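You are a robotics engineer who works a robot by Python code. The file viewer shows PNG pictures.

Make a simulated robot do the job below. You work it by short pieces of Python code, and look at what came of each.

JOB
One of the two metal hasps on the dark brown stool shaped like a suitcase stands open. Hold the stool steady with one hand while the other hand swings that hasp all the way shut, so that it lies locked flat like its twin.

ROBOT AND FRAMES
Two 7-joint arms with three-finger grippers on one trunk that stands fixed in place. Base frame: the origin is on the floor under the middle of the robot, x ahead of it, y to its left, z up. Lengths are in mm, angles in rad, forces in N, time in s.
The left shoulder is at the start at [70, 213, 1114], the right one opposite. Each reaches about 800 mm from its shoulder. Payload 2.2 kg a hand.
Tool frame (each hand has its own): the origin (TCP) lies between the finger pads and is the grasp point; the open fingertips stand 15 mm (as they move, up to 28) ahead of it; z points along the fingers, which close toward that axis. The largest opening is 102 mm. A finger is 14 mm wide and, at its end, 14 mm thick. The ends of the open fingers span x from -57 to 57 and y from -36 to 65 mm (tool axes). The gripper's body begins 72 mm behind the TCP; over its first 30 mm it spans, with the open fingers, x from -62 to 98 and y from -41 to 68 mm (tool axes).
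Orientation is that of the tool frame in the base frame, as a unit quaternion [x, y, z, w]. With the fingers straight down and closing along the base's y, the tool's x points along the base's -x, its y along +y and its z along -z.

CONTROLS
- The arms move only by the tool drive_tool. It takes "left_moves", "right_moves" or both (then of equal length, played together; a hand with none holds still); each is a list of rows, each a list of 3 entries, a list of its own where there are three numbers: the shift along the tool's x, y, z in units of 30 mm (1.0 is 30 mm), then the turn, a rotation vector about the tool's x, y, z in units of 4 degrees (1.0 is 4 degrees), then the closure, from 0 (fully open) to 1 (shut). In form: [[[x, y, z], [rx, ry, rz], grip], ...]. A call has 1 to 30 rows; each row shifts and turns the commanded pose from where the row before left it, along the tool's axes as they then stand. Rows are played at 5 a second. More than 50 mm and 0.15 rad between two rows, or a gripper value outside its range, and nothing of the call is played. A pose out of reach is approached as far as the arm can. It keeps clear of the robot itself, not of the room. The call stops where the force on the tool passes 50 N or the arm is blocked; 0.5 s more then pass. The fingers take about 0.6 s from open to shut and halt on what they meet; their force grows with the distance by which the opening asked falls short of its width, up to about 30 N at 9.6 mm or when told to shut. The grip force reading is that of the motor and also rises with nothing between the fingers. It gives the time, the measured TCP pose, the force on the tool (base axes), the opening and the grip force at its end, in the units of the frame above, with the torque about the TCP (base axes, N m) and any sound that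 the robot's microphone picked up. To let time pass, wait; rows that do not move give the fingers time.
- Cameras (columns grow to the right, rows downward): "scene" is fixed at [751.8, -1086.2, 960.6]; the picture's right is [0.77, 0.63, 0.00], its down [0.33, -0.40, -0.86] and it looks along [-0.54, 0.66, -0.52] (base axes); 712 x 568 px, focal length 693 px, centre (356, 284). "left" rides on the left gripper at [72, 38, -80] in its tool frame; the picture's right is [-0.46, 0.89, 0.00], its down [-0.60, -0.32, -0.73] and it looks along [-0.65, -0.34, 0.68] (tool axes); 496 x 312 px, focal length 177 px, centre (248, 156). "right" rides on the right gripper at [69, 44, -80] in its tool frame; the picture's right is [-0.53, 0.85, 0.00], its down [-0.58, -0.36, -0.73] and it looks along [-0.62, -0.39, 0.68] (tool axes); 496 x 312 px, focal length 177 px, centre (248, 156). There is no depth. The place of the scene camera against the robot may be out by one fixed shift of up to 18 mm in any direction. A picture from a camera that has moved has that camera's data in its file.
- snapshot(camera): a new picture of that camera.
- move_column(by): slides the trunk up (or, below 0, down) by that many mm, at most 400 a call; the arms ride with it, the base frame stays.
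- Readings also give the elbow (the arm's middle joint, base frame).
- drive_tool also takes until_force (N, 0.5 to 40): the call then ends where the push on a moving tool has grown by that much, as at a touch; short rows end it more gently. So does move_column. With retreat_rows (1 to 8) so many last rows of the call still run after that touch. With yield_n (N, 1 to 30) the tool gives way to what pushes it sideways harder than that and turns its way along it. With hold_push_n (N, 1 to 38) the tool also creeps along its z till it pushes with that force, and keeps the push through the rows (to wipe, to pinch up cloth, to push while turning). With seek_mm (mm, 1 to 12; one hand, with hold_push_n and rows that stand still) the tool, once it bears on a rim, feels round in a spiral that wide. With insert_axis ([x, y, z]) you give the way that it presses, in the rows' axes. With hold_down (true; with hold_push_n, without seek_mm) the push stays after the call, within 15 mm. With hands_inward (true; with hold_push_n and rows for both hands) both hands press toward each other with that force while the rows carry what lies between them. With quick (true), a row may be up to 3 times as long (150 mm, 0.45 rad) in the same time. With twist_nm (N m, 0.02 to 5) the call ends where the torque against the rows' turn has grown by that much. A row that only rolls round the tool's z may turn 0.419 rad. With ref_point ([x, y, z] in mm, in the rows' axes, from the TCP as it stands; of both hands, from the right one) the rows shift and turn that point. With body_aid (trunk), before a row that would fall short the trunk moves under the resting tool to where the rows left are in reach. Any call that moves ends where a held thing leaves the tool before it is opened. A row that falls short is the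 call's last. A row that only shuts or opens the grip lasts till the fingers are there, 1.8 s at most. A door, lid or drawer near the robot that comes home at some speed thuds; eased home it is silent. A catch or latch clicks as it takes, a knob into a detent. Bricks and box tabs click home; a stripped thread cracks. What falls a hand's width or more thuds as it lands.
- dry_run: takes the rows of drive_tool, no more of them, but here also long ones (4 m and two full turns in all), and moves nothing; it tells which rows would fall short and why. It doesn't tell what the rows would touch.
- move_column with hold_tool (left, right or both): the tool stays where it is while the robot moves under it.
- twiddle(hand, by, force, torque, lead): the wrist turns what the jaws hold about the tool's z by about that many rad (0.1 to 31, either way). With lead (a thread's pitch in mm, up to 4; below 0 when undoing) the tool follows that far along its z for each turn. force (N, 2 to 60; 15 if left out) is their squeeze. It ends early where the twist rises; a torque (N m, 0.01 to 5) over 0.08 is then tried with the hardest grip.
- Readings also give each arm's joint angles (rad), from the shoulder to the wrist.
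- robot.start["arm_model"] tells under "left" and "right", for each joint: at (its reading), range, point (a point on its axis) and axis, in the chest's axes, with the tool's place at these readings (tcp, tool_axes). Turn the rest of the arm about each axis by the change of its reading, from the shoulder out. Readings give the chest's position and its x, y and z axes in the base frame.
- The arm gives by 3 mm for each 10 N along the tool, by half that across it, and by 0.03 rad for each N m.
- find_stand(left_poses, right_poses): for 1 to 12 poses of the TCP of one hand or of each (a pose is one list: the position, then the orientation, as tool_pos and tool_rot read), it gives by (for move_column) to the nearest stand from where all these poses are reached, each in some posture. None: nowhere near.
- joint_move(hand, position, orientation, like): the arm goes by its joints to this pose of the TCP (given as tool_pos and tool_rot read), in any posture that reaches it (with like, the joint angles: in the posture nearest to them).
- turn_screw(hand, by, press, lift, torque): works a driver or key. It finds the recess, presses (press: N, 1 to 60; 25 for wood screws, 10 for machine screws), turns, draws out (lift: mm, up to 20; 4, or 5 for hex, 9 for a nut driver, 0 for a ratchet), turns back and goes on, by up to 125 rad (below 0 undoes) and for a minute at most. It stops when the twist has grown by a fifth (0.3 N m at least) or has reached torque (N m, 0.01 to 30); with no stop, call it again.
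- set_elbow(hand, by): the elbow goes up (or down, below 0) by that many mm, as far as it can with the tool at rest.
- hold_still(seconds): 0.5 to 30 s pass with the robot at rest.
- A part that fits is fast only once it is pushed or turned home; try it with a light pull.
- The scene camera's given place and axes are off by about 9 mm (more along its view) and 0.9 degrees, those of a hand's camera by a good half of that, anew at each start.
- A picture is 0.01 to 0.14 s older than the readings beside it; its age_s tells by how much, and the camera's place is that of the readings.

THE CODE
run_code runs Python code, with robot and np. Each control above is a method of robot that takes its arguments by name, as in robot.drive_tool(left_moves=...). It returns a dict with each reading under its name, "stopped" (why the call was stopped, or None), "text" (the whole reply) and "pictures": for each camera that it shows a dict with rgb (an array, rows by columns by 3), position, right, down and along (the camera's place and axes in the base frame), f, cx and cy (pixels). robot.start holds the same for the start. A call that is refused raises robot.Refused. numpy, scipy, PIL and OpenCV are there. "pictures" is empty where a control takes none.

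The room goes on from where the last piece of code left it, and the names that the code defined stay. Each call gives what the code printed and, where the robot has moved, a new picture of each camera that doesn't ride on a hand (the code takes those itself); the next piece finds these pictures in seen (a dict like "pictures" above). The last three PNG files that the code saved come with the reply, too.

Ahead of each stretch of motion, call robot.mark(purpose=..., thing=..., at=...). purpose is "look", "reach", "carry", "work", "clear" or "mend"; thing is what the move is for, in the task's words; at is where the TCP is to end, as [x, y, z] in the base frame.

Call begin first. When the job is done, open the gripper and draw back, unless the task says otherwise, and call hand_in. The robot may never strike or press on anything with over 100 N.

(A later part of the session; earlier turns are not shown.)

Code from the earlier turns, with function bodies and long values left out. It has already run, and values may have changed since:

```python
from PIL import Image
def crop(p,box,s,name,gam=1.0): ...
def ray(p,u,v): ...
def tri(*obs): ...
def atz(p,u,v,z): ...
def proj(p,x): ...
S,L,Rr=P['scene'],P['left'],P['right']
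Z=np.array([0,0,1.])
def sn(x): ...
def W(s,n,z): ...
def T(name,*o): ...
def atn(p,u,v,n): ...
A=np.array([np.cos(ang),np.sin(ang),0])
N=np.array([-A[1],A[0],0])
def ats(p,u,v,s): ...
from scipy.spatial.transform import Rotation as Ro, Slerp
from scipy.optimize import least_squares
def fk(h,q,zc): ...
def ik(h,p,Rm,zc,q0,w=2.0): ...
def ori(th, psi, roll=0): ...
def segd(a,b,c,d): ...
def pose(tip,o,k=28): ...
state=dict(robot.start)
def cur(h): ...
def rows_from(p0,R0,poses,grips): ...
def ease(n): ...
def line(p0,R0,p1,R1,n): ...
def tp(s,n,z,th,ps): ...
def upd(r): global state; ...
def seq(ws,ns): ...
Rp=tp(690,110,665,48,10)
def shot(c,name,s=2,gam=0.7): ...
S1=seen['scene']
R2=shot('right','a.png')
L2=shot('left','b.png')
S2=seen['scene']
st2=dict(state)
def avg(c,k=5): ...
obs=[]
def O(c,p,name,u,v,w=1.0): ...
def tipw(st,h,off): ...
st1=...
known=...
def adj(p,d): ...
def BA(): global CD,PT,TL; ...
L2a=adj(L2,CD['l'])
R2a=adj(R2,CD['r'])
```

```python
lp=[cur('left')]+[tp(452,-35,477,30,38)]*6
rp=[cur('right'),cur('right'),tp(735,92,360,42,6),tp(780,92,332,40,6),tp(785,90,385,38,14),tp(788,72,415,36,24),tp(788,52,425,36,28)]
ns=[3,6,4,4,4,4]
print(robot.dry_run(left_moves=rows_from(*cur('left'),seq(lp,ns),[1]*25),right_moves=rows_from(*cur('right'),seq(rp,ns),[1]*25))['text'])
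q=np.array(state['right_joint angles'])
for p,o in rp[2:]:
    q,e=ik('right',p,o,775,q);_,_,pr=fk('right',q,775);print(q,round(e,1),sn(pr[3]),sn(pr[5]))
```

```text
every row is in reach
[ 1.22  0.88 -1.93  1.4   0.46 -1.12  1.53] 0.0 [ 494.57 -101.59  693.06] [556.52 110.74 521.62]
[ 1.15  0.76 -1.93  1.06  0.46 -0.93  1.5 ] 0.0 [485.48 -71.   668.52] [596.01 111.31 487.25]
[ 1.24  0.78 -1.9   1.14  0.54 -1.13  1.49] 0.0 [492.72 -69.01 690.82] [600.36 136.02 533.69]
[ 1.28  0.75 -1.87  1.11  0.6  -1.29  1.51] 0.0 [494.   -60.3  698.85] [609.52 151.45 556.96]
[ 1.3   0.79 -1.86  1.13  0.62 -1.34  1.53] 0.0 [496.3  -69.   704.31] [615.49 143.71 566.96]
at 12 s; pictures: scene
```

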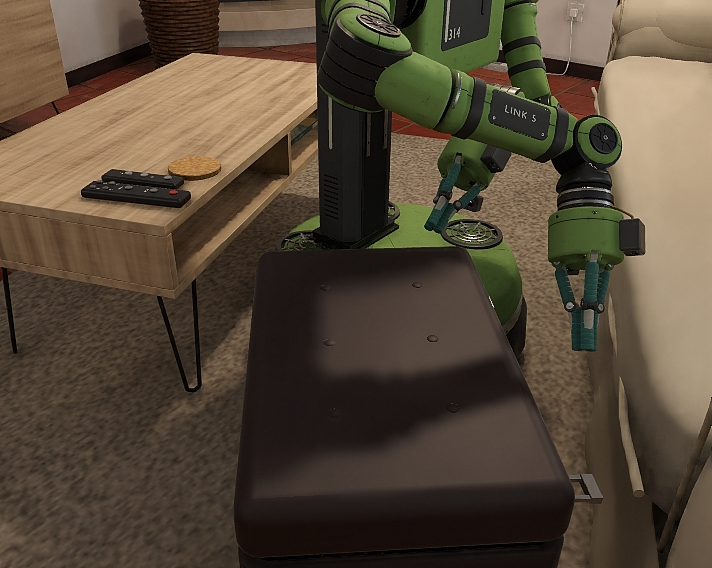

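```python
Lh=tp(452,-35,484,30,38)
robot.mark(purpose='reach',thing='the stool',at=list(map(float,Lh[0])))
upd(robot.drive_tool(left_moves=rows_from(*cur('left'),line(*cur('left'),*Lh,4),[1]*4)))
if not state['stopped']:
    dn=cur('left')[1].T@(-Z)
    robot.mark(purpose='work',thing='hold the stool steady',at=list(map(float,Lh[0]-8*Z)))
    upd(robot.drive_tool(left_moves=[[[0,0,0],[0,0,0],1]]*10,hold_push_n=15,hold_down=True,insert_axis=list(map(float,dn))))
L3=shot('left','b.png')
```

```text
t: 13.0
left_tool_pos: [283.7, -327.6, 496.5]
left_tool_rot: [0.394, 0.77, -0.422, 0.27]
left_ft_force: [0.4, -0.8, -0.5]
left_torque: [0.01, 0.0, 0.02]
left_finger_gap: 0.0
left_gripper_force: 29.6
left_joint angles: [0.602, -0.192, -1.365, 1.62, 0.511, -0.836, 0.6]
left_elbow: [239.3, 129.6, 539.4]
right_tool_pos: [544.5, -409.4, 492.9]
right_tool_rot: [0.214, 0.909, -0.245, 0.261]
right_ft_force: [0.2, 0.1, -0.9]
right_torque: [-0.02, -0.03, 0.02]
right_finger_gap: 0.1
right_gripper_force: 29.9
right_joint angles: [1.464, 0.993, -1.836, 1.73, 0.726, -1.435, 1.407]
right_elbow: [255.7, -450.8, 750.0]
left joints allow a turn about the tool's z of: [5.411, 0.0]
trunk travel left (down, up): [-314.0, 626.0]
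chest position: [-0.4, 0.1, 776.2]
chest axes: [[1.0, 0.0, -0.0002], [0.0, 1.0, 0.0001], [0.0002, -0.0001, 1.0]]
left tip snz [452.06 -34.66 482.57] elbow [ 70.71 262.79 539.4 ] F snz [ 0.86 -0.26 -0.5 ]
right tip snz [690.21 109.92 472.07] elbow [ 503.01 -124.83  750.  ] F snz [ 0.07  0.21 -0.9 ]
t: 15.2
left_tool_pos: [283.9, -327.8, 491.0]
left_tool_rot: [0.395, 0.765, -0.426, 0.278]
left_ft_force: [1.3, 2.7, 14.8]
left_mean force: [0.63, 3.45, 12.07]
left_still pressing with: 15
left_torque: [-0.18, -0.04, 0.01]
left_finger_gap: 0.0
left_gripper_force: 27.0
left_joint angles: [0.588, -0.185, -1.37, 1.606, 0.504, -0.799, 0.586]
left_elbow: [238.2, 129.0, 535.0]
right_tool_pos: [542.7, -408.4, 495.6]
right_tool_rot: [0.214, 0.909, -0.245, 0.261]
right_ft_force: [0.4, -0.3, -0.5]
right_mean force: [-0.07, 0.16, -0.07]
right_torque: [0.02, -0.06, 0.04]
right_finger_gap: 0.1
right_gripper_force: 29.7
right_joint angles: [1.464, 0.993, -1.834, 1.73, 0.726, -1.435, 1.407]
right_elbow: [255.7, -450.8, 750.0]
left joints allow a turn about the tool's z of: [5.411, 0.0]
trunk travel left (down, up): [-314.0, 626.0]
chest position: [-0.6, 1.8, 776.0]
chest axes: [[1.0, 0.0, 0.0009], [0.0, 1.0, -0.0015], [-0.0009, 0.0015, 1.0]]
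left tip snz [452.61 -34.7  477.49] elbow [ 70.39 261.58 535.  ] F snz [-1.06  2.8  14.8 ]
right tip snz [688.25 109.31 474.77] elbow [ 503.01 -124.83  750.  ] F snz [ 0.49  0.08 -0.5 ]
at 15 s; pictures: scene, b.png
```

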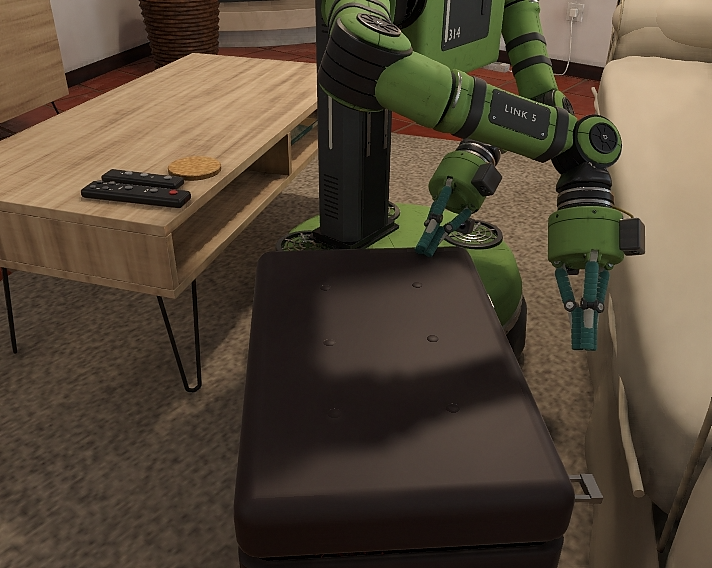

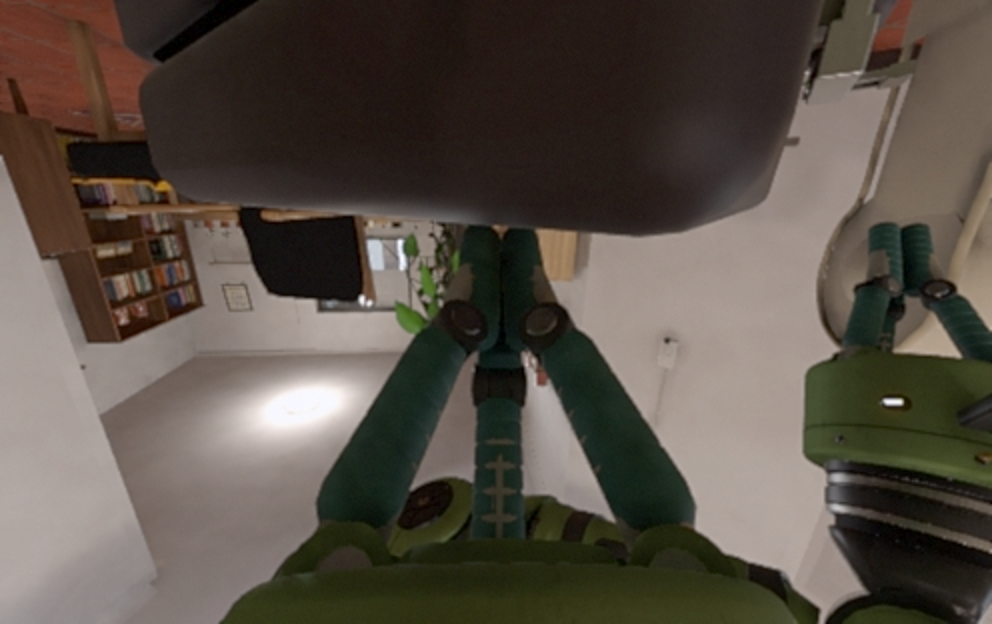

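```python
MS=np.array([A,N,Z])
H=dict(n=44.,z=370.,s0=769.,s1=803.)
def boxd(P,lo,hi):
    q=np.maximum(lo-P,P-hi);return np.linalg.norm(np.maximum(q,0),axis=-1)+np.minimum(q.max(-1),0)
def fing(p,o):
    zz=np.arange(19.5,-28,-1.)
    return np.array([[MS@(p+o@np.array([8.1*np.cos(a),8.1*np.sin(a),z])) for z in zz] for a in np.radians([210,330,90])])
def haspd(p,o,phi):
    F=fing(p,o);c,s=np.cos(np.radians(phi)),np.sin(np.radians(phi))
    dn,dz=F[...,1]-H['n'],F[...,2]-H['z'];Q=np.stack([F[...,0],dn*c+dz*s,-dn*s+dz*c],-1)
    bs=[([H['s0'],48,-4.5],[H['s1'],62,4.5]),([H['s0'],0,-2.5],[H['s0']+6,48,2.5]),([H['s1']-6,0,-2.5],[H['s1'],48,2.5])]
    d=np.array([boxd(Q,np.array(a),np.array(b)) for a,b in bs])-7
    i=np.unravel_index(d.argmin(),d.shape);return d.min(),tuple(map(int,i)),Q[i[1],i[2]]
def bodypts(p,o):
    a=np.radians(np.arange(0,360,10));pts=[[42*np.cos(t),42*np.sin(t),z] for t in a for z in(-72,-100,-130,-170,-213)]
    pts+=[[26*np.cos(t),26*np.sin(t),-28] for t in np.radians([90,210,330])]
    for an,r0,r1,w,z0,z1 in[(30,65,100,16,-65,-100),(120,42,70,17,-75,-125)]:
        e=np.array([np.cos(np.radians(an)),np.sin(np.radians(an)),0]);f=np.cross(Z,e)
        pts+=[e*r+f*k*w+Z*z for r in(r0,r1) for k in(-1,1) for z in(z0,z1)]
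    return (np.array(pts)@o.T+p)@MS.T
def clear(p,o):
    Q=bodypts(p,o)
    st=boxd(Q,np.array([390,-270,230]),np.array([890,37,472])).min()
    hd=boxd(Q,np.array([565,30,300]),np.array([725,72,385])).min()
    so=np.maximum(392-(Q[:,0]*.315+Q[:,1]*.949),Q[:,2]-450).min()
    return np.array([st,hd,so]).round()
def bez(Ps,u):
    Ps=[np.array(x,float) for x in Ps]
    while len(Ps)>1:Ps=[a+(b-a)*u for a,b in zip(Ps[:-1],Ps[1:])]
    return Ps[0]
p0,o0=cur('right');t0=sn(p0+28*o0[:,2])
ctrl=[[*t0,48,10],[725,96,385,42,6],[728,94,326,40,6],[781,94,326,40,6]]
app=[tp(*bez(ctrl,u)) for u in ease(14)]
for p,o in app:print(sn(p+28*o[:,2]),round(haspd(p,o,-2)[0],1),clear(p,o))
rm=rows_from(p0,o0,app,[1]*14)
print(robot.dry_run(right_moves=rm)['text'])
```

```text
[691.18 108.24 467.5 ] 123.8 [64. 95. 56.]
[695.78 106.58 455.65] 111.8 [57. 81. 57.]
[701.53 104.5  440.07] 96.6 [50. 64. 50.]
[707.92 102.26 421.96] 79.7 [38. 46. 32.]
[714.59 100.1  402.72] 62.1 [31. 31. 20.]
[721.42  98.19 383.86] 46.5 [28. 27. 16.]
[728.53  96.66 366.72] 34.8 [26. 12. 16.]
[736.14  95.54 352.35] 26.9 [25.  7. 15.]
[744.39  94.8  341.32] 20.9 [24.  1. 13.]
[753.17  94.36 333.73] 18.0 [24. -3. 11.]
[762.02  94.13 329.17] 15.8 [23. -5.  9.]
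[770.18  94.04 326.93] 12.2 [23. -5.  6.]
[776.78  94.   326.13] 8.6 [23. -6.  4.]
[781.  94. 326.] 6.0 [23. -6.  3.]
every row is in reach
at 15 s; pictures: scene
```

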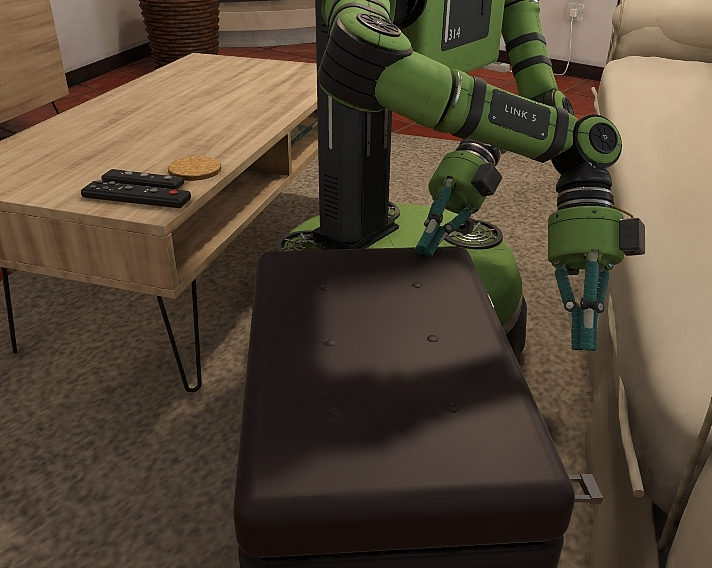

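```python
La=adj(L,CD['l']);Ra=adj(Rr,CD['r']);Sa=adj(S,CD['s']);L3a=adj(L3,CD['l'])
print('mount far top',sn(atn(R2a,189,43.5,42)),'near top',sn(atn(R2a,173,23,42)))
for z in (360,370,380):
    print(z,'L handle',sn(atz(La,812/5,700/5,z)),sn(atz(La,812/5,790/5,z)),'L2',sn(atz(L2a,419,13,z)),sn(atz(L2a,423,0,z)),'R2',sn(atz(R2a,191,3,z)))
T('cushion corner',(La,150+182/4,778/4),(Ra,246+203/4,778/4),(R2a,333,99))
T('piping mid start',(Sa,512+196/2,588/2),(La,150+458/4,332/4),(Ra,246+708/4,232/4))
T('piping mid end',(Sa,512+208/2,710/2),(La,150+310/4,505/4),(Ra,246+428/4,448/4))
for u,v in [(620,380),(622,425),(628,460),(633,492)]: print('pipe edge',sn(atz(Sa,u,v,358)))
for z in (380,400,420): print('cushion edge R2',sn(atz(R2a,328,0,z)),sn(atz(R2a,328,50,z)))
crop(R2,(140,0,380,130),5,'a.png',0.6)
crop(L3,(376,0,496,130),8,'b.png',0.6)
```

```text
mount far top [730.44  42.   376.7 ] near top [702.59  42.   375.22]
360 L handle [623.37  64.02 360.  ] [710.66  62.29 360.  ] L2 [722.9   69.63 360.  ] [681.15  69.15 360.  ] R2 [702.97  60.63 360.  ]
370 L handle [612.87  67.38 370.  ] [698.03  65.69 370.  ] L2 [693.19  68.85 370.  ] [654.55  68.41 370.  ] R2 [692.87  66.13 370.  ]
380 L handle [602.37  70.75 380.  ] [685.4  69.1 380. ] L2 [663.48  68.08 380.  ] [627.95  67.67 380.  ] R2 [682.77  71.64 380.  ]
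cushion corner [ 687.87 -437.58  432.92] [790.9  197.75 432.92] [1.7, 1.5, 2.0]
piping mid start [467.95 -59.36 340.84] [365.17 298.58 340.84] [1.5, 1.4, 0.1]
piping mid end [ 534.88 -208.18  338.39] [519.19 244.69 338.39] [2.5, 4.5, 4.7]
pipe edge [600.57 210.8  358.  ]
pipe edge [683.95 178.07 358.  ]
pipe edge [740.53 161.09 358.  ]
pipe edge [786.7 146.7 358. ]
cushion edge R2 [706.45 177.44 380.  ] [777.05 192.92 380.  ]
cushion edge R2 [682.44 171.43 400.  ] [741.68 184.41 400.  ]
cushion edge R2 [658.43 165.41 420.  ] [706.31 175.9  420.  ]
at 15 s; pictures: a.png, b.png
```

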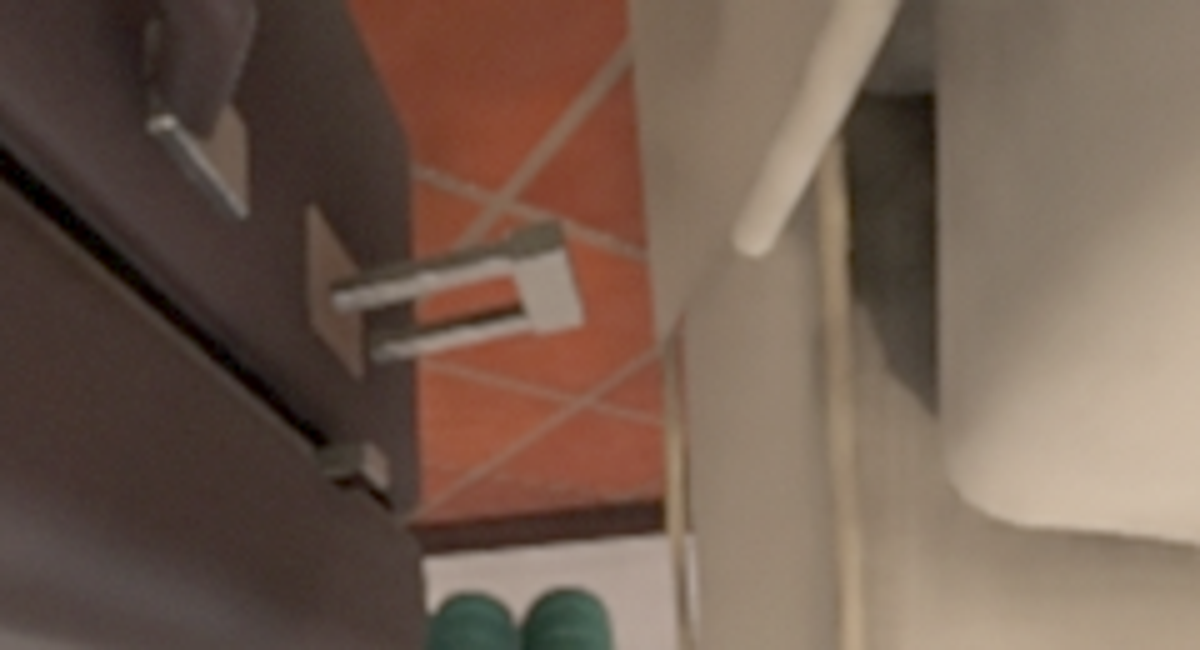

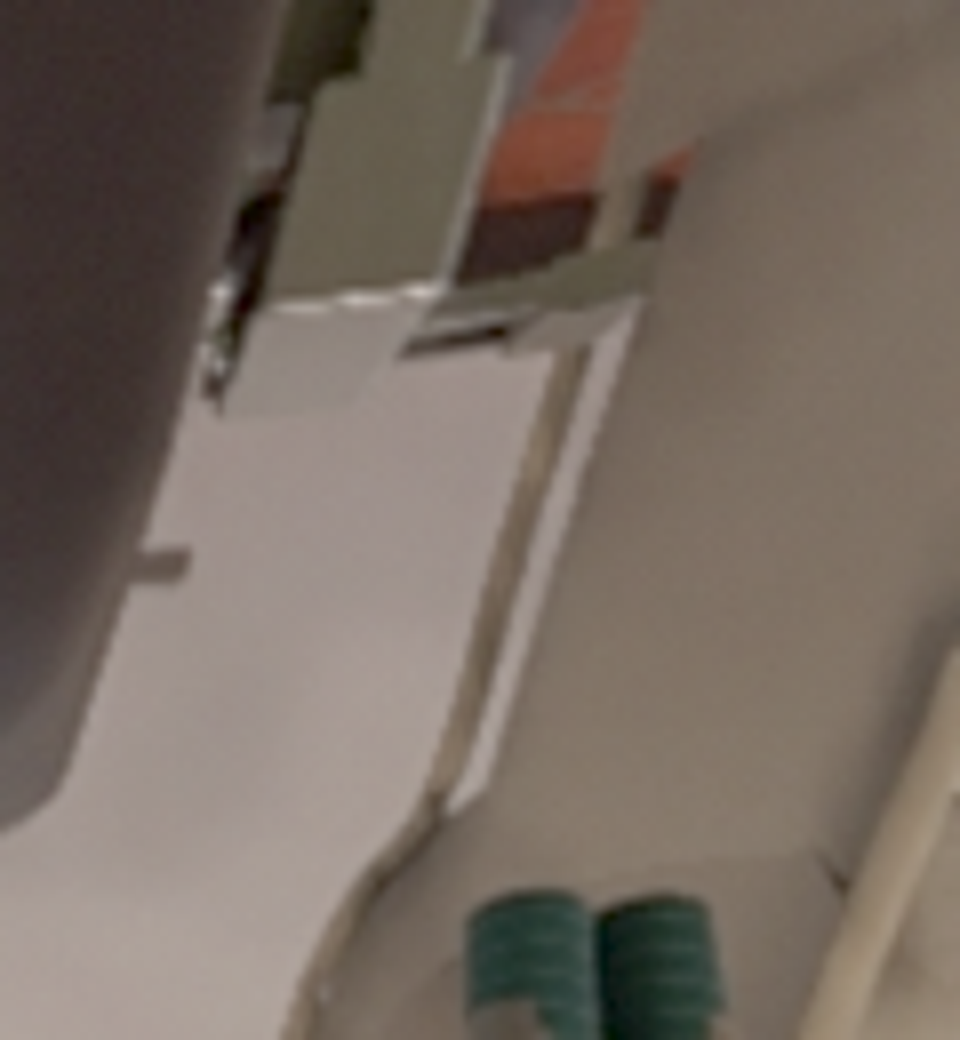

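```python
def tp(s,n,z,th,ps,ro=0):
    o=ori(th,ps,ro);return W(s,n,z)-28*o[:,2],o
def clear(p,o):
    Q=bodypts(p,o)
    st=boxd(Q,np.array([390,-270,230]),np.array([890,37,472])).min()
    hd=boxd(Q,np.array([575,30,335]),np.array([705,70,376])).min()
    off=Q[:,0]*.315+Q[:,1]*.949
    so=np.max([388-off,(388-off)*.85+(Q[:,2]-365)*.52,Q[:,2]-460],axis=0).min()
    return np.array([st,hd,so]).round()
ctrl=[[*t0,48,10,0],[725,102,385,44,11,22],[728,98,325,42,12,30],[781,98,325,42,12,30]]
app=[tp(*bez(ctrl,u)) for u in ease(14)]
for p,o in app:print(sn(p+28*o[:,2]),round(haspd(p,o,-2)[0],1),clear(p,o))
rm=rows_from(p0,o0,app,[1]*14)
print(robot.dry_run(right_moves=rm)['text'])
from scipy.optimize import brentq
FT=np.array([8.1*np.cos(np.radians(210)),8.1*np.sin(np.radians(210)),19.5])
def swing(phi):
    I=lambda v:np.interp(phi,[0,30,60,90],v)
    o=ori(I([42,38,34,33]),I([12,17,23,26]),I([30,35,42,50]))
    s,r=I([780,782,784,785]),I([52,50,53,55]);c,sg=np.cos(np.radians(phi)),np.sin(np.radians(phi))
    g=lambda m:W(s,H['n']+r*c-m*sg,H['z']+r*sg+m*c)-o@FT
    m=-45
    while haspd(g(m),o,phi)[0]>0.05:m+=max(0.05,0.7*haspd(g(m),o,phi)[0])
    return g(m),o
for phi in range(0,91,10):
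    p,o=swing(phi);print(phi,sn(p+28*o[:,2]),sn(p+o@FT),haspd(p,o,phi)[1:],clear(p,o))
```

```text
[691.18 108.72 467.5 ] 123.9 [ 65. 107.  95.]
[695.78 107.76 455.64] 111.9 [60. 97. 89.]
[701.53 106.52 440.02] 96.5 [54. 86. 80.]
[707.92 105.1  421.84] 79.5 [44. 78. 70.]
[714.59 103.62 402.51] 62.2 [39. 59. 53.]
[721.42 102.19 383.51] 46.7 [37. 42. 37.]
[728.53 100.91 366.22] 35.4 [37. 30. 24.]
[736.14  99.86 351.7 ] 27.8 [36. 27. 19.]
[744.39  99.07 340.54] 22.4 [36. 20. 14.]
[753.17  98.54 332.85] 19.9 [35. 14.  9.]
[762.02  98.22 328.22] 17.4 [35. 11.  6.]
[770.18  98.06 325.94] 13.5 [35.  9.  3.]
[776.78  98.01 325.13] 9.7 [35.  9.  0.]
[781.  98. 325.] 6.9 [35.  9. -1.]
every row is in reach
0 [782.43  99.62 334.9 ] [780.   96.  345.8] ((0, 0, 22), array([764.01,  55.4 ,  -9.48])) [37. 16. -3.]
10 [783.57 102.27 345.2 ] [780.67  98.6  355.97] ((0, 0, 22), array([764.45,  57.71,  -9.87])) [ 42.  26. -12.]
20 [784.71 102.76 356.21] [781.33  99.07 366.83] ((0, 0, 22), array([764.92,  59.66, -10.25])) [ 45.  35. -19.]
30 [785.86 100.85 367.44] [782.    97.17 377.9 ] ((0, 0, 22), array([765.42,  61.16, -10.55])) [ 46.  42. -18.]
40 [787.08  97.76 379.42] [782.67  94.08 389.66] ((0, 0, 20), array([767.5 ,  62.68, -11.34])) [ 46.  47. -16.]
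50 [788.29  91.83 390.8 ] [783.33  88.19 400.8 ] ((0, 0, 18), array([769.62,  63.36, -11.4 ])) [ 44.  50. -11.]
60 [789.51  84.03 400.39] [784.    80.48 410.14] ((0, 0, 0), array([784.  ,  53.  , -11.52])) [40. 53. -6.]
70 [790.19  76.81 406.98] [784.33  73.18 416.49] ((0, 0, 0), array([784.33,  53.67, -11.52])) [34. 55.  1.]
80 [790.89  68.46 412.25] [784.67  64.78 421.51] ((0, 0, 0), array([784.67,  54.33, -11.52])) [28. 57.  8.]
90 [791.58  59.22 416.  ] [785.    55.52 425.  ] ((0, 0, 0), array([785.  ,  55.  , -11.52])) [21. 59. 15.]
at 15 s; pictures: scene
```

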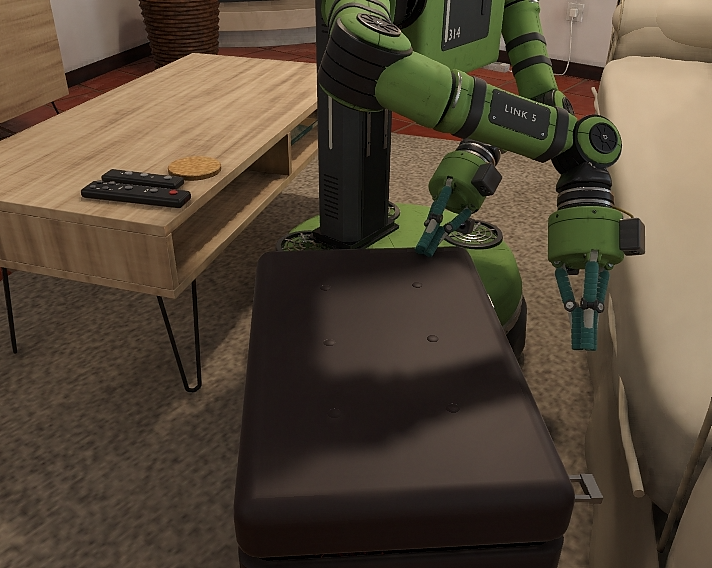

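```python
def place(phi,o,s,r):
    c,sg=np.cos(np.radians(phi)),np.sin(np.radians(phi))
    g=lambda m:W(s,H['n']+r*c-m*sg,H['z']+r*sg+m*c)-o@FT
    m=-40
    while True:
        d=haspd(g(m),o,phi)[0]
        if d<0.05 or m>0:break
        m+=max(0.05,0.9*d)
    return g(m),o
res=[]
for th in (42,46):
  for ps in (6,9,12,15):
    for ro in (10,20,30,40):
      for nn in (92,96):
        c=clear(*tp(779,nn,326,th,ps,ro));res.append((c.min(),th,ps,ro,nn,c))
for r in sorted(res,key=lambda r:-r[0])[:10]:print(r)
def swing(phi):
    I=lambda v:np.interp(phi,[0,30,60,90],v)
    o=ori(I([44,41,36,33]),I([10,8,15,26]),I([24,26,32,42]))
    return place(phi,o,H['s0']+I([10,12,14,16]),I([49,46,48,55]))
for phi in range(0,91,10):
    p,o=swing(phi);print(phi,sn(p+28*o[:,2]),sn(p+o@FT),haspd(p,o,phi)[1:],clear(p,o))
```

```text
(np.float64(11.0), 46, 12, 20, 96, array([32., 11., 11.]))
(np.float64(11.0), 46, 15, 20, 92, array([32., 11., 11.]))
(np.float64(8.0), 42, 12, 20, 96, array([33.,  8.,  9.]))
(np.float64(8.0), 42, 15, 20, 92, array([33.,  8.,  8.]))
(np.float64(8.0), 46, 9, 10, 96, array([28.,  8., 10.]))
(np.float64(8.0), 46, 9, 20, 96, array([28.,  8., 14.]))
(np.float64(8.0), 46, 9, 30, 96, array([28.,  8.,  8.]))
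(np.float64(8.0), 46, 12, 10, 92, array([28.,  8., 10.]))
(np.float64(8.0), 46, 12, 20, 92, array([28.,  8., 14.]))
(np.float64(7.0), 46, 12, 10, 96, array([32., 11.,  7.]))
0 [780.53  96.08 334.63] [779.    93.   345.86] ((0, 0, 21), array([764.12,  51.62,  -9.55])) [30. 13. 15.]
10 [781.4   98.51 343.91] [779.67  95.37 355.09] ((0, 0, 21), array([764.51,  52.94,  -9.93])) [32. 20. 12.]
20 [782.26  99.11 353.69] [780.33  95.9  364.82] ((0, 0, 21), array([764.91,  54.02, -10.22])) [32. 26. 12.]
30 [783.12  97.77 363.49] [781.    94.48 374.56] ((0, 0, 21), array([765.31,  54.8 , -10.47])) [30. 30. 14.]
40 [784.36  95.35 374.5 ] [781.67  91.98 385.42] ((0, 0, 21), array([765.69,  57.45, -10.7 ])) [31. 35.  9.]
50 [785.6   90.39 384.98] [782.33  86.97 395.73] ((0, 0, 20), array([766.89,  58.93, -11.18])) [29. 39. 10.]
60 [786.85  83.21 394.21] [783.    79.8  404.76] ((0, 0, 19), array([768.15,  59.66, -11.48])) [26. 43. 13.]
70 [788.17  75.47 403.07] [783.67  72.05 413.35] ((0, 0, 0), array([783.67,  50.33, -11.53])) [24. 48. 14.]
80 [789.5   67.85 409.87] [784.33  64.5  419.86] ((0, 0, 0), array([784.33,  52.67, -11.53])) [23. 53. 14.]
90 [790.84  58.71 415.32] [785.    55.53 425.  ] ((0, 0, 0), array([785.  ,  55.  , -11.53])) [20. 57. 16.]
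at 15 s; pictures: none, as the robot has not moved
```

```python
ctrl=[[*t0,48,10,0],[725,101,385,45,11,16],[728,96,327,44,11,21],[779,96,327,44,11,21]]
app=[tp(*bez(ctrl,u)) for u in ease(14)]
print(np.min([clear(*a) for a in app],axis=0),min(haspd(*a,-2)[0] for a in app))
rm=rows_from(*cur('right'),app,[1]*14)
robot.mark(purpose='reach',thing='the open hasp',at=list(map(float,app[-1][0])))
upd(robot.drive_tool(right_moves=rm))
R4=shot('right','a.png');L4=shot('left','b.png');st4=dict(state)
```

```text
[31.  9. 12.] 5.012123941771723
t: 19.2
left_tool_pos: [283.9, -327.9, 491.0]
left_tool_rot: [0.395, 0.765, -0.426, 0.278]
left_ft_force: [0.5, 4.3, 14.5]
left_still pressing with: 15
left_torque: [-0.2, -0.01, 0.04]
left_finger_gap: 0.0
left_gripper_force: 26.7
left_joint angles: [0.588, -0.185, -1.372, 1.604, 0.504, -0.799, 0.586]
left_elbow: [238.2, 129.0, 535.0]
right_tool_pos: [595.7, -483.3, 345.6]
right_tool_rot: [0.378, 0.838, -0.217, 0.327]
right_ft_force: [-1.7, 2.8, -0.1]
right_torque: [-0.02, -0.03, 0.02]
right_finger_gap: 0.1
right_gripper_force: 29.9
right_joint angles: [1.1, 0.695, -1.792, 0.925, 0.572, -0.949, 1.742]
right_elbow: [288.6, -385.2, 658.1]
right joints allow a turn about the tool's z of: [1.396, -4.887]
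trunk travel left (down, up): [-314.0, 626.0]
chest position: [-0.6, 1.9, 776.4]
chest axes: [[1.0, 0.0, 0.0009], [0.0, 1.0, -0.0016], [-0.0009, 0.0016, 1.0]]
left tip snz [452.68 -34.77 477.49] elbow [ 70.39 261.58 535.  ] F snz [-2.77  3.32 14.5 ]
right tip snz [780.45  95.45 326.23] elbow [478.07 -55.81 658.1 ] F snz [-3.2   0.69 -0.1 ]
at 19 s; pictures: scene, a.png, b.png
```

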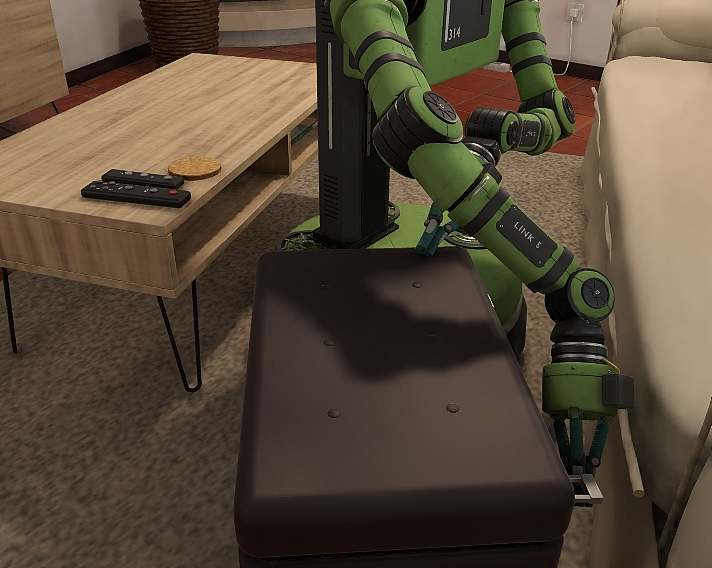

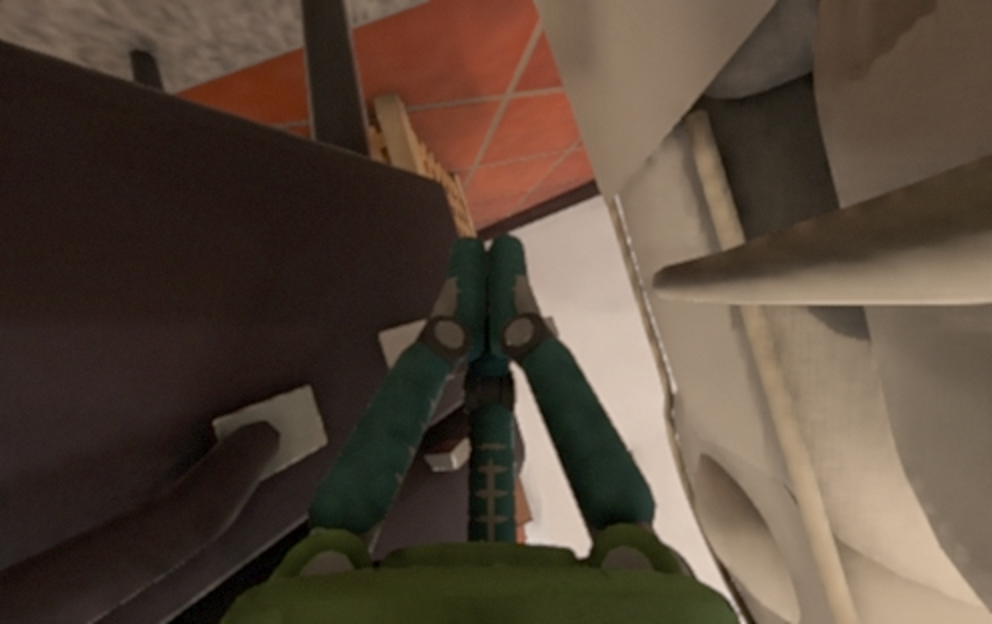

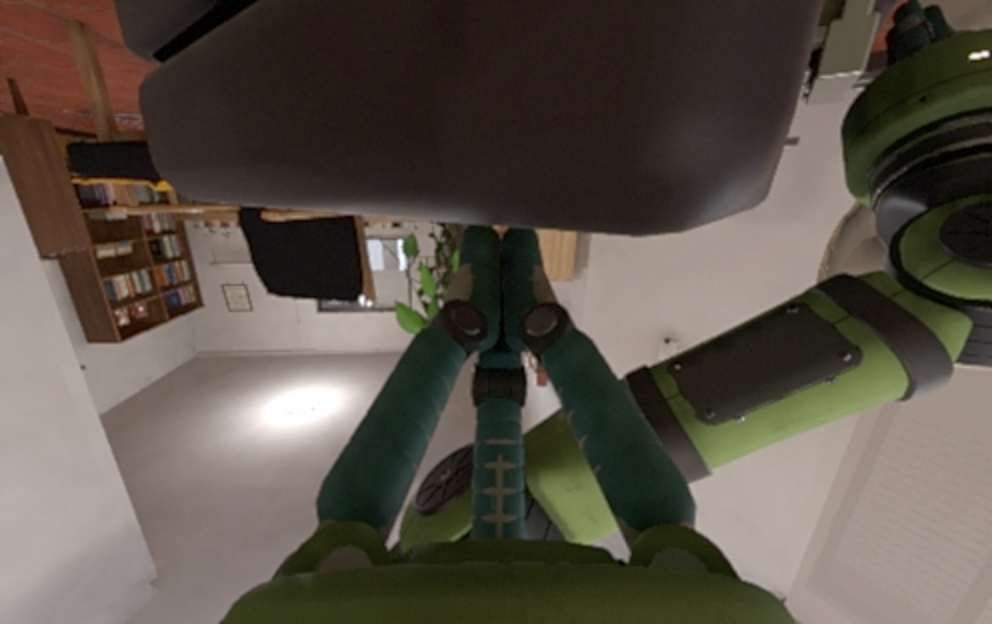

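```python
from PIL import ImageDraw
S4=seen['scene']
def over(p,c,box,s,name,pts,gam=0.6):
    crop(p,box,s,name,gam);im=Image.open(name).convert('RGB');d=ImageDraw.Draw(im);pa=adj(p,CD[c])
    for k,x in pts.items():
        u,v=(proj(pa,x)-box[:2])*s;d.ellipse([u-3,v-3,u+3,v+3],fill='red');d.text((u+5,v),k,fill='yellow')
    im.save(name)
p,o=cur('right')
pts={k:PT[k] for k in('NO','FO','NI','FI','NR','FR','staple','pipe')};pts['tip']=p+TL*o[:,2];pts['ft']=p+o@FT
over(R4,'r',(180,110,340,250),7,'a.png',pts)
over(S4,'s',(530,350,650,520),7,'b.png',pts)
r=robot.snapshot(camera='right');print(r['text'])
```

```text
taken
at 19 s; pictures: a.png, b.png
```

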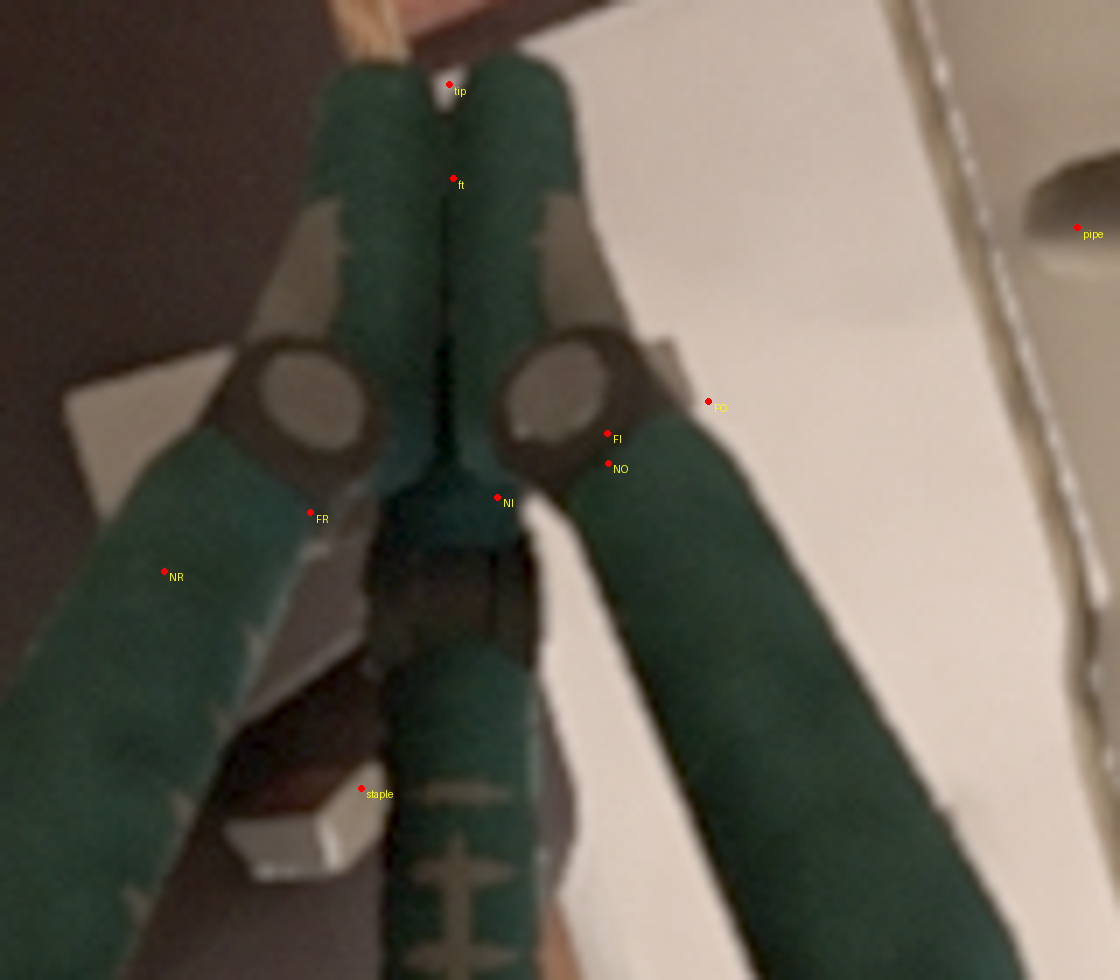

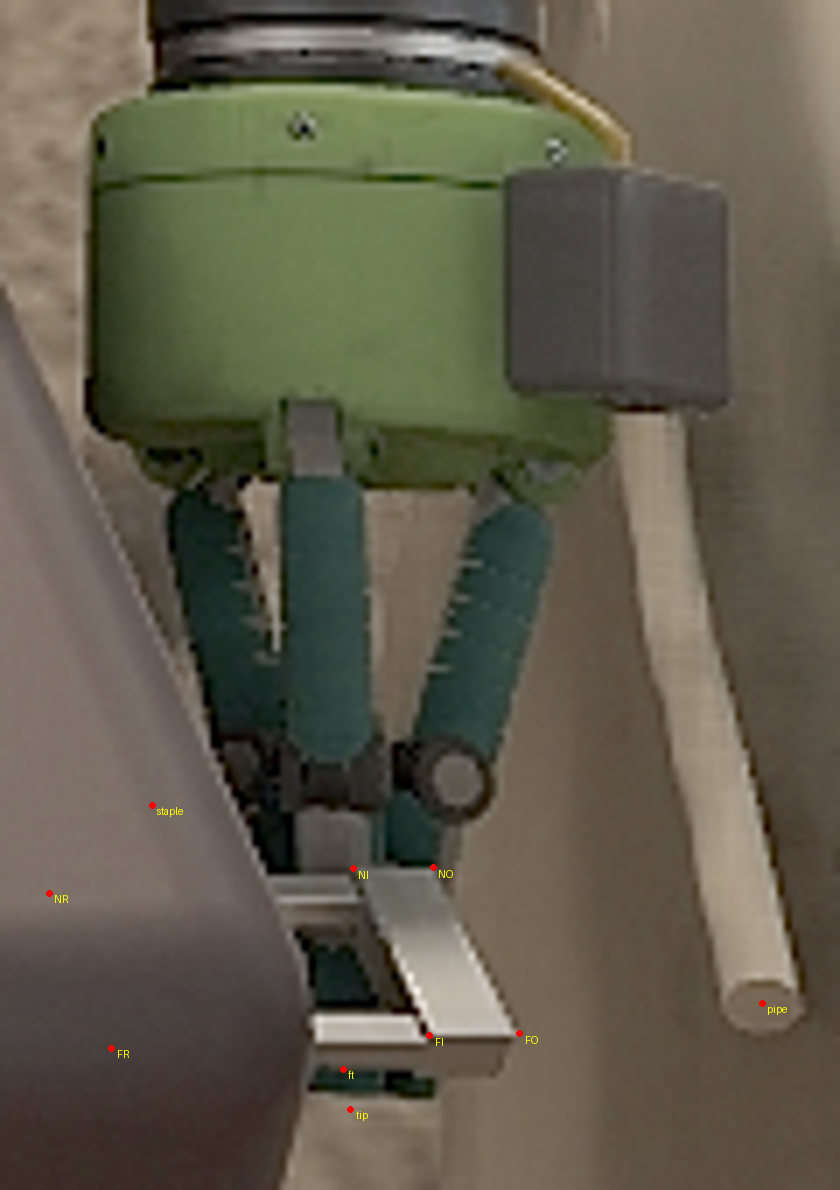

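```python
O('r',R4,'staple',180+355/7,110+816/7);O('r',R4,'FO',180+697/7,110+405/7,.5)
O('r',R4,'plate',180+63/7,110+395/7);O('r',R2,'plate',202.2,40.5)
O('r',R4,'mount',326/2,443/2);O('r',R2,'mount',189.3,43.3)
O('l',L3,'staple',376+188/8,563/8)
known.append(('s',S4,st4,'right',530+355/7,350+1094/7))
BA()
```

```text
{'s': array([ 0.9 ,  5.58, 26.46, -0.25,  0.67,  0.37]), 'l': array([ 0.22,  6.05,  2.08,  0.19, -0.53,  0.2 ]), 'r': array([ 3.98,  2.18, -2.15, -0.04, -0.43,  0.07])} 25.62419303595782 rms 0.7031821621287118
FI [803.55  90.75 371.73]
FO [803.46 104.62 370.68]
FR [802.15  42.16 373.91]
NI [769.46  91.78 370.87]
NO [769.27 104.99 369.76]
NR [770.31  42.96 371.92]
b1 [524.1  -53.32 471.78]
b2 [642.16 -54.51 470.88]
b3 [761.64 -55.9  470.23]
b4 [ 521.59 -172.62  472.69]
b5 [ 640.73 -174.68  472.39]
b6 [ 761.76 -176.31  473.04]
mount [729.35  43.11 377.43]
pipe [792.39 149.96 360.69]
plate [768.88  38.34 347.12]
staple [786.59  47.78 410.89]
at 19 s; pictures: none, as the robot has not moved
```

```python
H=dict(n=43.5,z=370.5,s0=769.3,s1=803.4)
def swing(phi):
    I=lambda v:np.interp(phi,[0,30,60,90],v)
    o=ori(I([44,40,36,33]),I([10,9,15,26]),I([22,26,32,42]))
    p,o=place(phi,o,H['s0']+I([10,11,13,15]),I([49,46,48,55]))
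    m=-N*np.sin(np.radians(phi))+Z*np.cos(np.radians(phi))
    return p-m*I([6,3,0,0]),o
sw=[swing(f) for f in (3,10,18,26,34,42,50,58,66,72,76)]
for p,o in sw:print(sn(p+28*o[:,2]),clear(p,o))
rm=rows_from(*cur('right'),sw,[1]*len(sw))
d=robot.dry_run(right_moves=rm)['text'];print(d)
if d.startswith('every'):
    robot.mark(purpose='work',thing='swing the open hasp shut',at=list(map(float,sw[-1][0])))
    upd(robot.drive_tool(right_moves=rm,until_force=14))
    R5=shot('right','a.png');L5=shot('left','b.png');st5=dict(state)
```

```text
[780.91  96.55 332.23] [30. 11. 15.]
[781.36  98.61 339.94] [32. 17. 14.]
[781.89  99.56 348.96] [33. 23. 12.]
[782.41  98.98 358.01] [32. 29. 11.]
[783.13  97.4  367.18] [32. 32.  9.]
[784.05  94.69 376.43] [32. 35.  7.]
[784.98  90.25 385.17] [30. 38. 10.]
[785.92  84.3  392.99] [26. 42. 13.]
[786.94  77.79 400.44] [24. 46. 15.]
[787.74  73.58 405.02] [23. 49. 15.]
[788.27  70.59 407.79] [23. 51. 15.]
every row is in reach
t: 23.1
left_tool_pos: [283.9, -327.9, 491.0]
left_tool_rot: [0.394, 0.766, -0.425, 0.278]
left_ft_force: [1.2, 2.5, 14.3]
left_still pressing with: 15
left_torque: [-0.19, -0.06, 0.05]
left_finger_gap: 0.0
left_gripper_force: 26.2
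left_joint angles: [0.588, -0.185, -1.37, 1.606, 0.504, -0.801, 0.586]
left_elbow: [237.7, 130.7, 536.3]
right_tool_pos: [583.1, -500.8, 422.4]
right_tool_rot: [0.528, 0.708, -0.23, 0.408]
right_ft_force: [-5.2, 0.4, -1.3]
right_torque: [-0.16, 0.09, 0.71]
right_finger_gap: 0.1
right_gripper_force: 30.3
right_joint angles: [1.171, 0.799, -1.733, 1.161, 0.44, -1.281, 2.136]
right_elbow: [278.7, -410.1, 680.5]
right joints allow a turn about the tool's z of: [1.047, -5.411]
trunk travel left (down, up): [-314.0, 626.0]
chest position: [-0.7, 1.7, 775.6]
chest axes: [[1.0, 0.0, 0.0011], [0.0, 1.0, -0.0014], [-0.0011, 0.0014, 1.0]]
heard: click
left tip snz [452.7  -34.7  477.44] elbow [ 68.82 262.39 536.3 ] F snz [-0.99  2.59 14.3 ]
right tip snz [786.48  70.45 406.69] elbow [489.32 -80.13 680.5 ] F snz [-3.87 -3.5  -1.3 ]
at 23 s; pictures: scene, a.png, b.png
```

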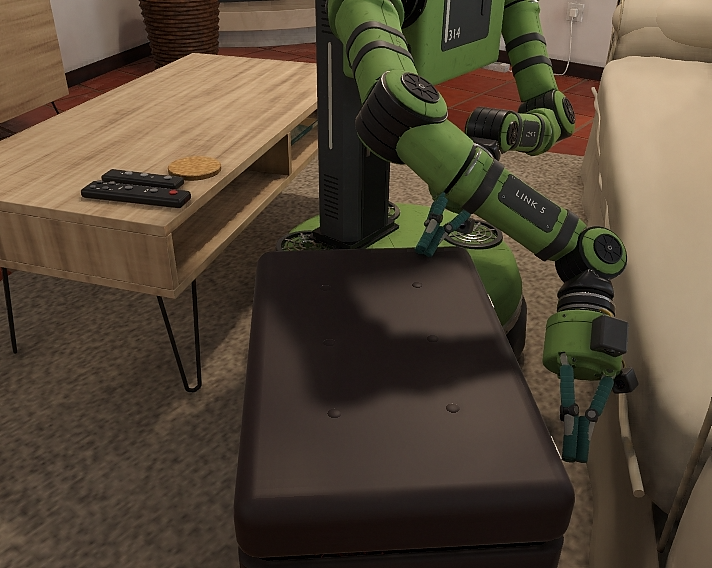

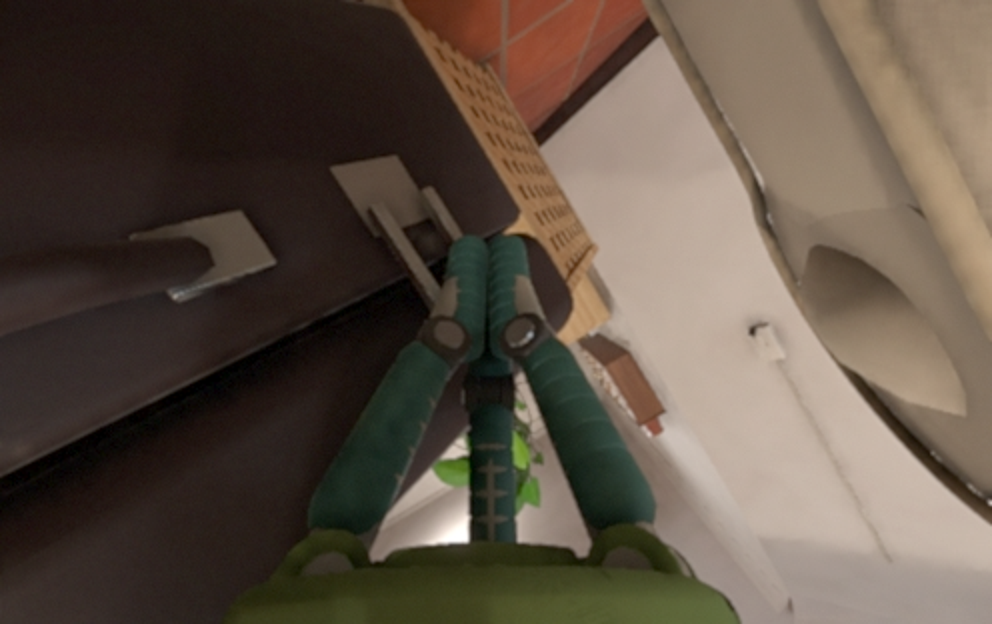

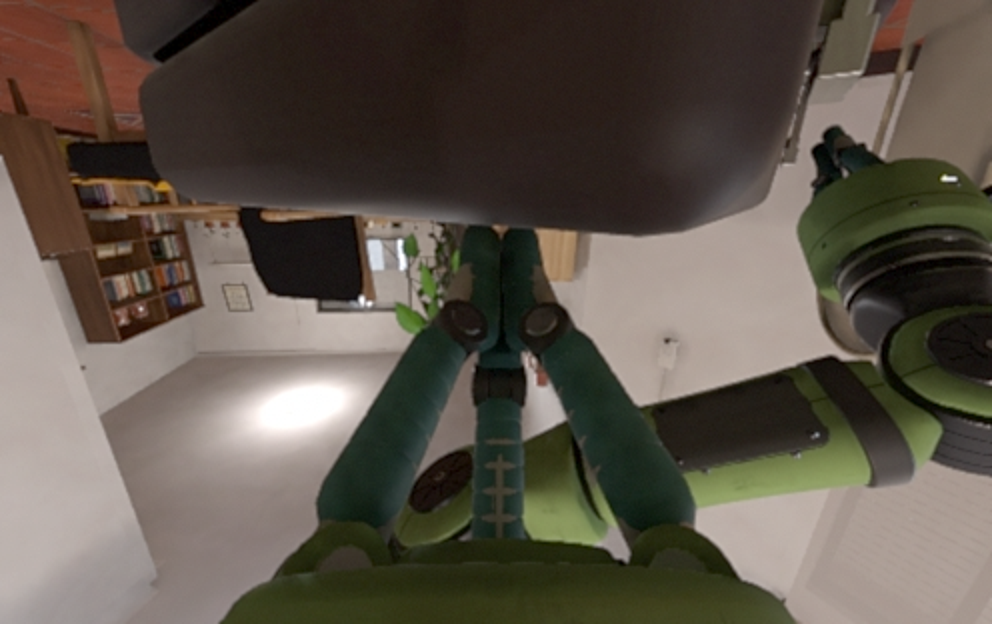

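```python
S5=seen['scene'];p,o=cur('right')
F=np.array(state['right_ft_force']);Tq=np.array(state['right_torque'])*1000
c=p+np.cross(F,Tq)/(F@F);print('line of force',sn(c),sn(c-F/np.linalg.norm(F)*30),'camera',sn(R5['position']))
pts={}
for nm,(s,n_,z) in dict(h0=(769.3,43.5,370.5),t0=(769.3,48,432.5),t1=(803.4,48,432.5),m0=(769.3,46,405),tw0=(481,48,433),tw1=(515,48,433)).items():pts[nm]=W(s,n_,z)
pts['ft']=p+o@FT
over(L5,'l',(370,0,450,110),10,'a.png',pts)
over(R5,'r',(150,60,290,190),7,'b.png',pts)
over(S5,'s',(470,280,650,480),5,'c.png',pts)
```

```text
line of force [676.28 181.23 408.42] [697.88 200.75 415.67] camera [687.26 162.15 416.4 ]
at 23 s; pictures: a.png, b.png, c.png
```

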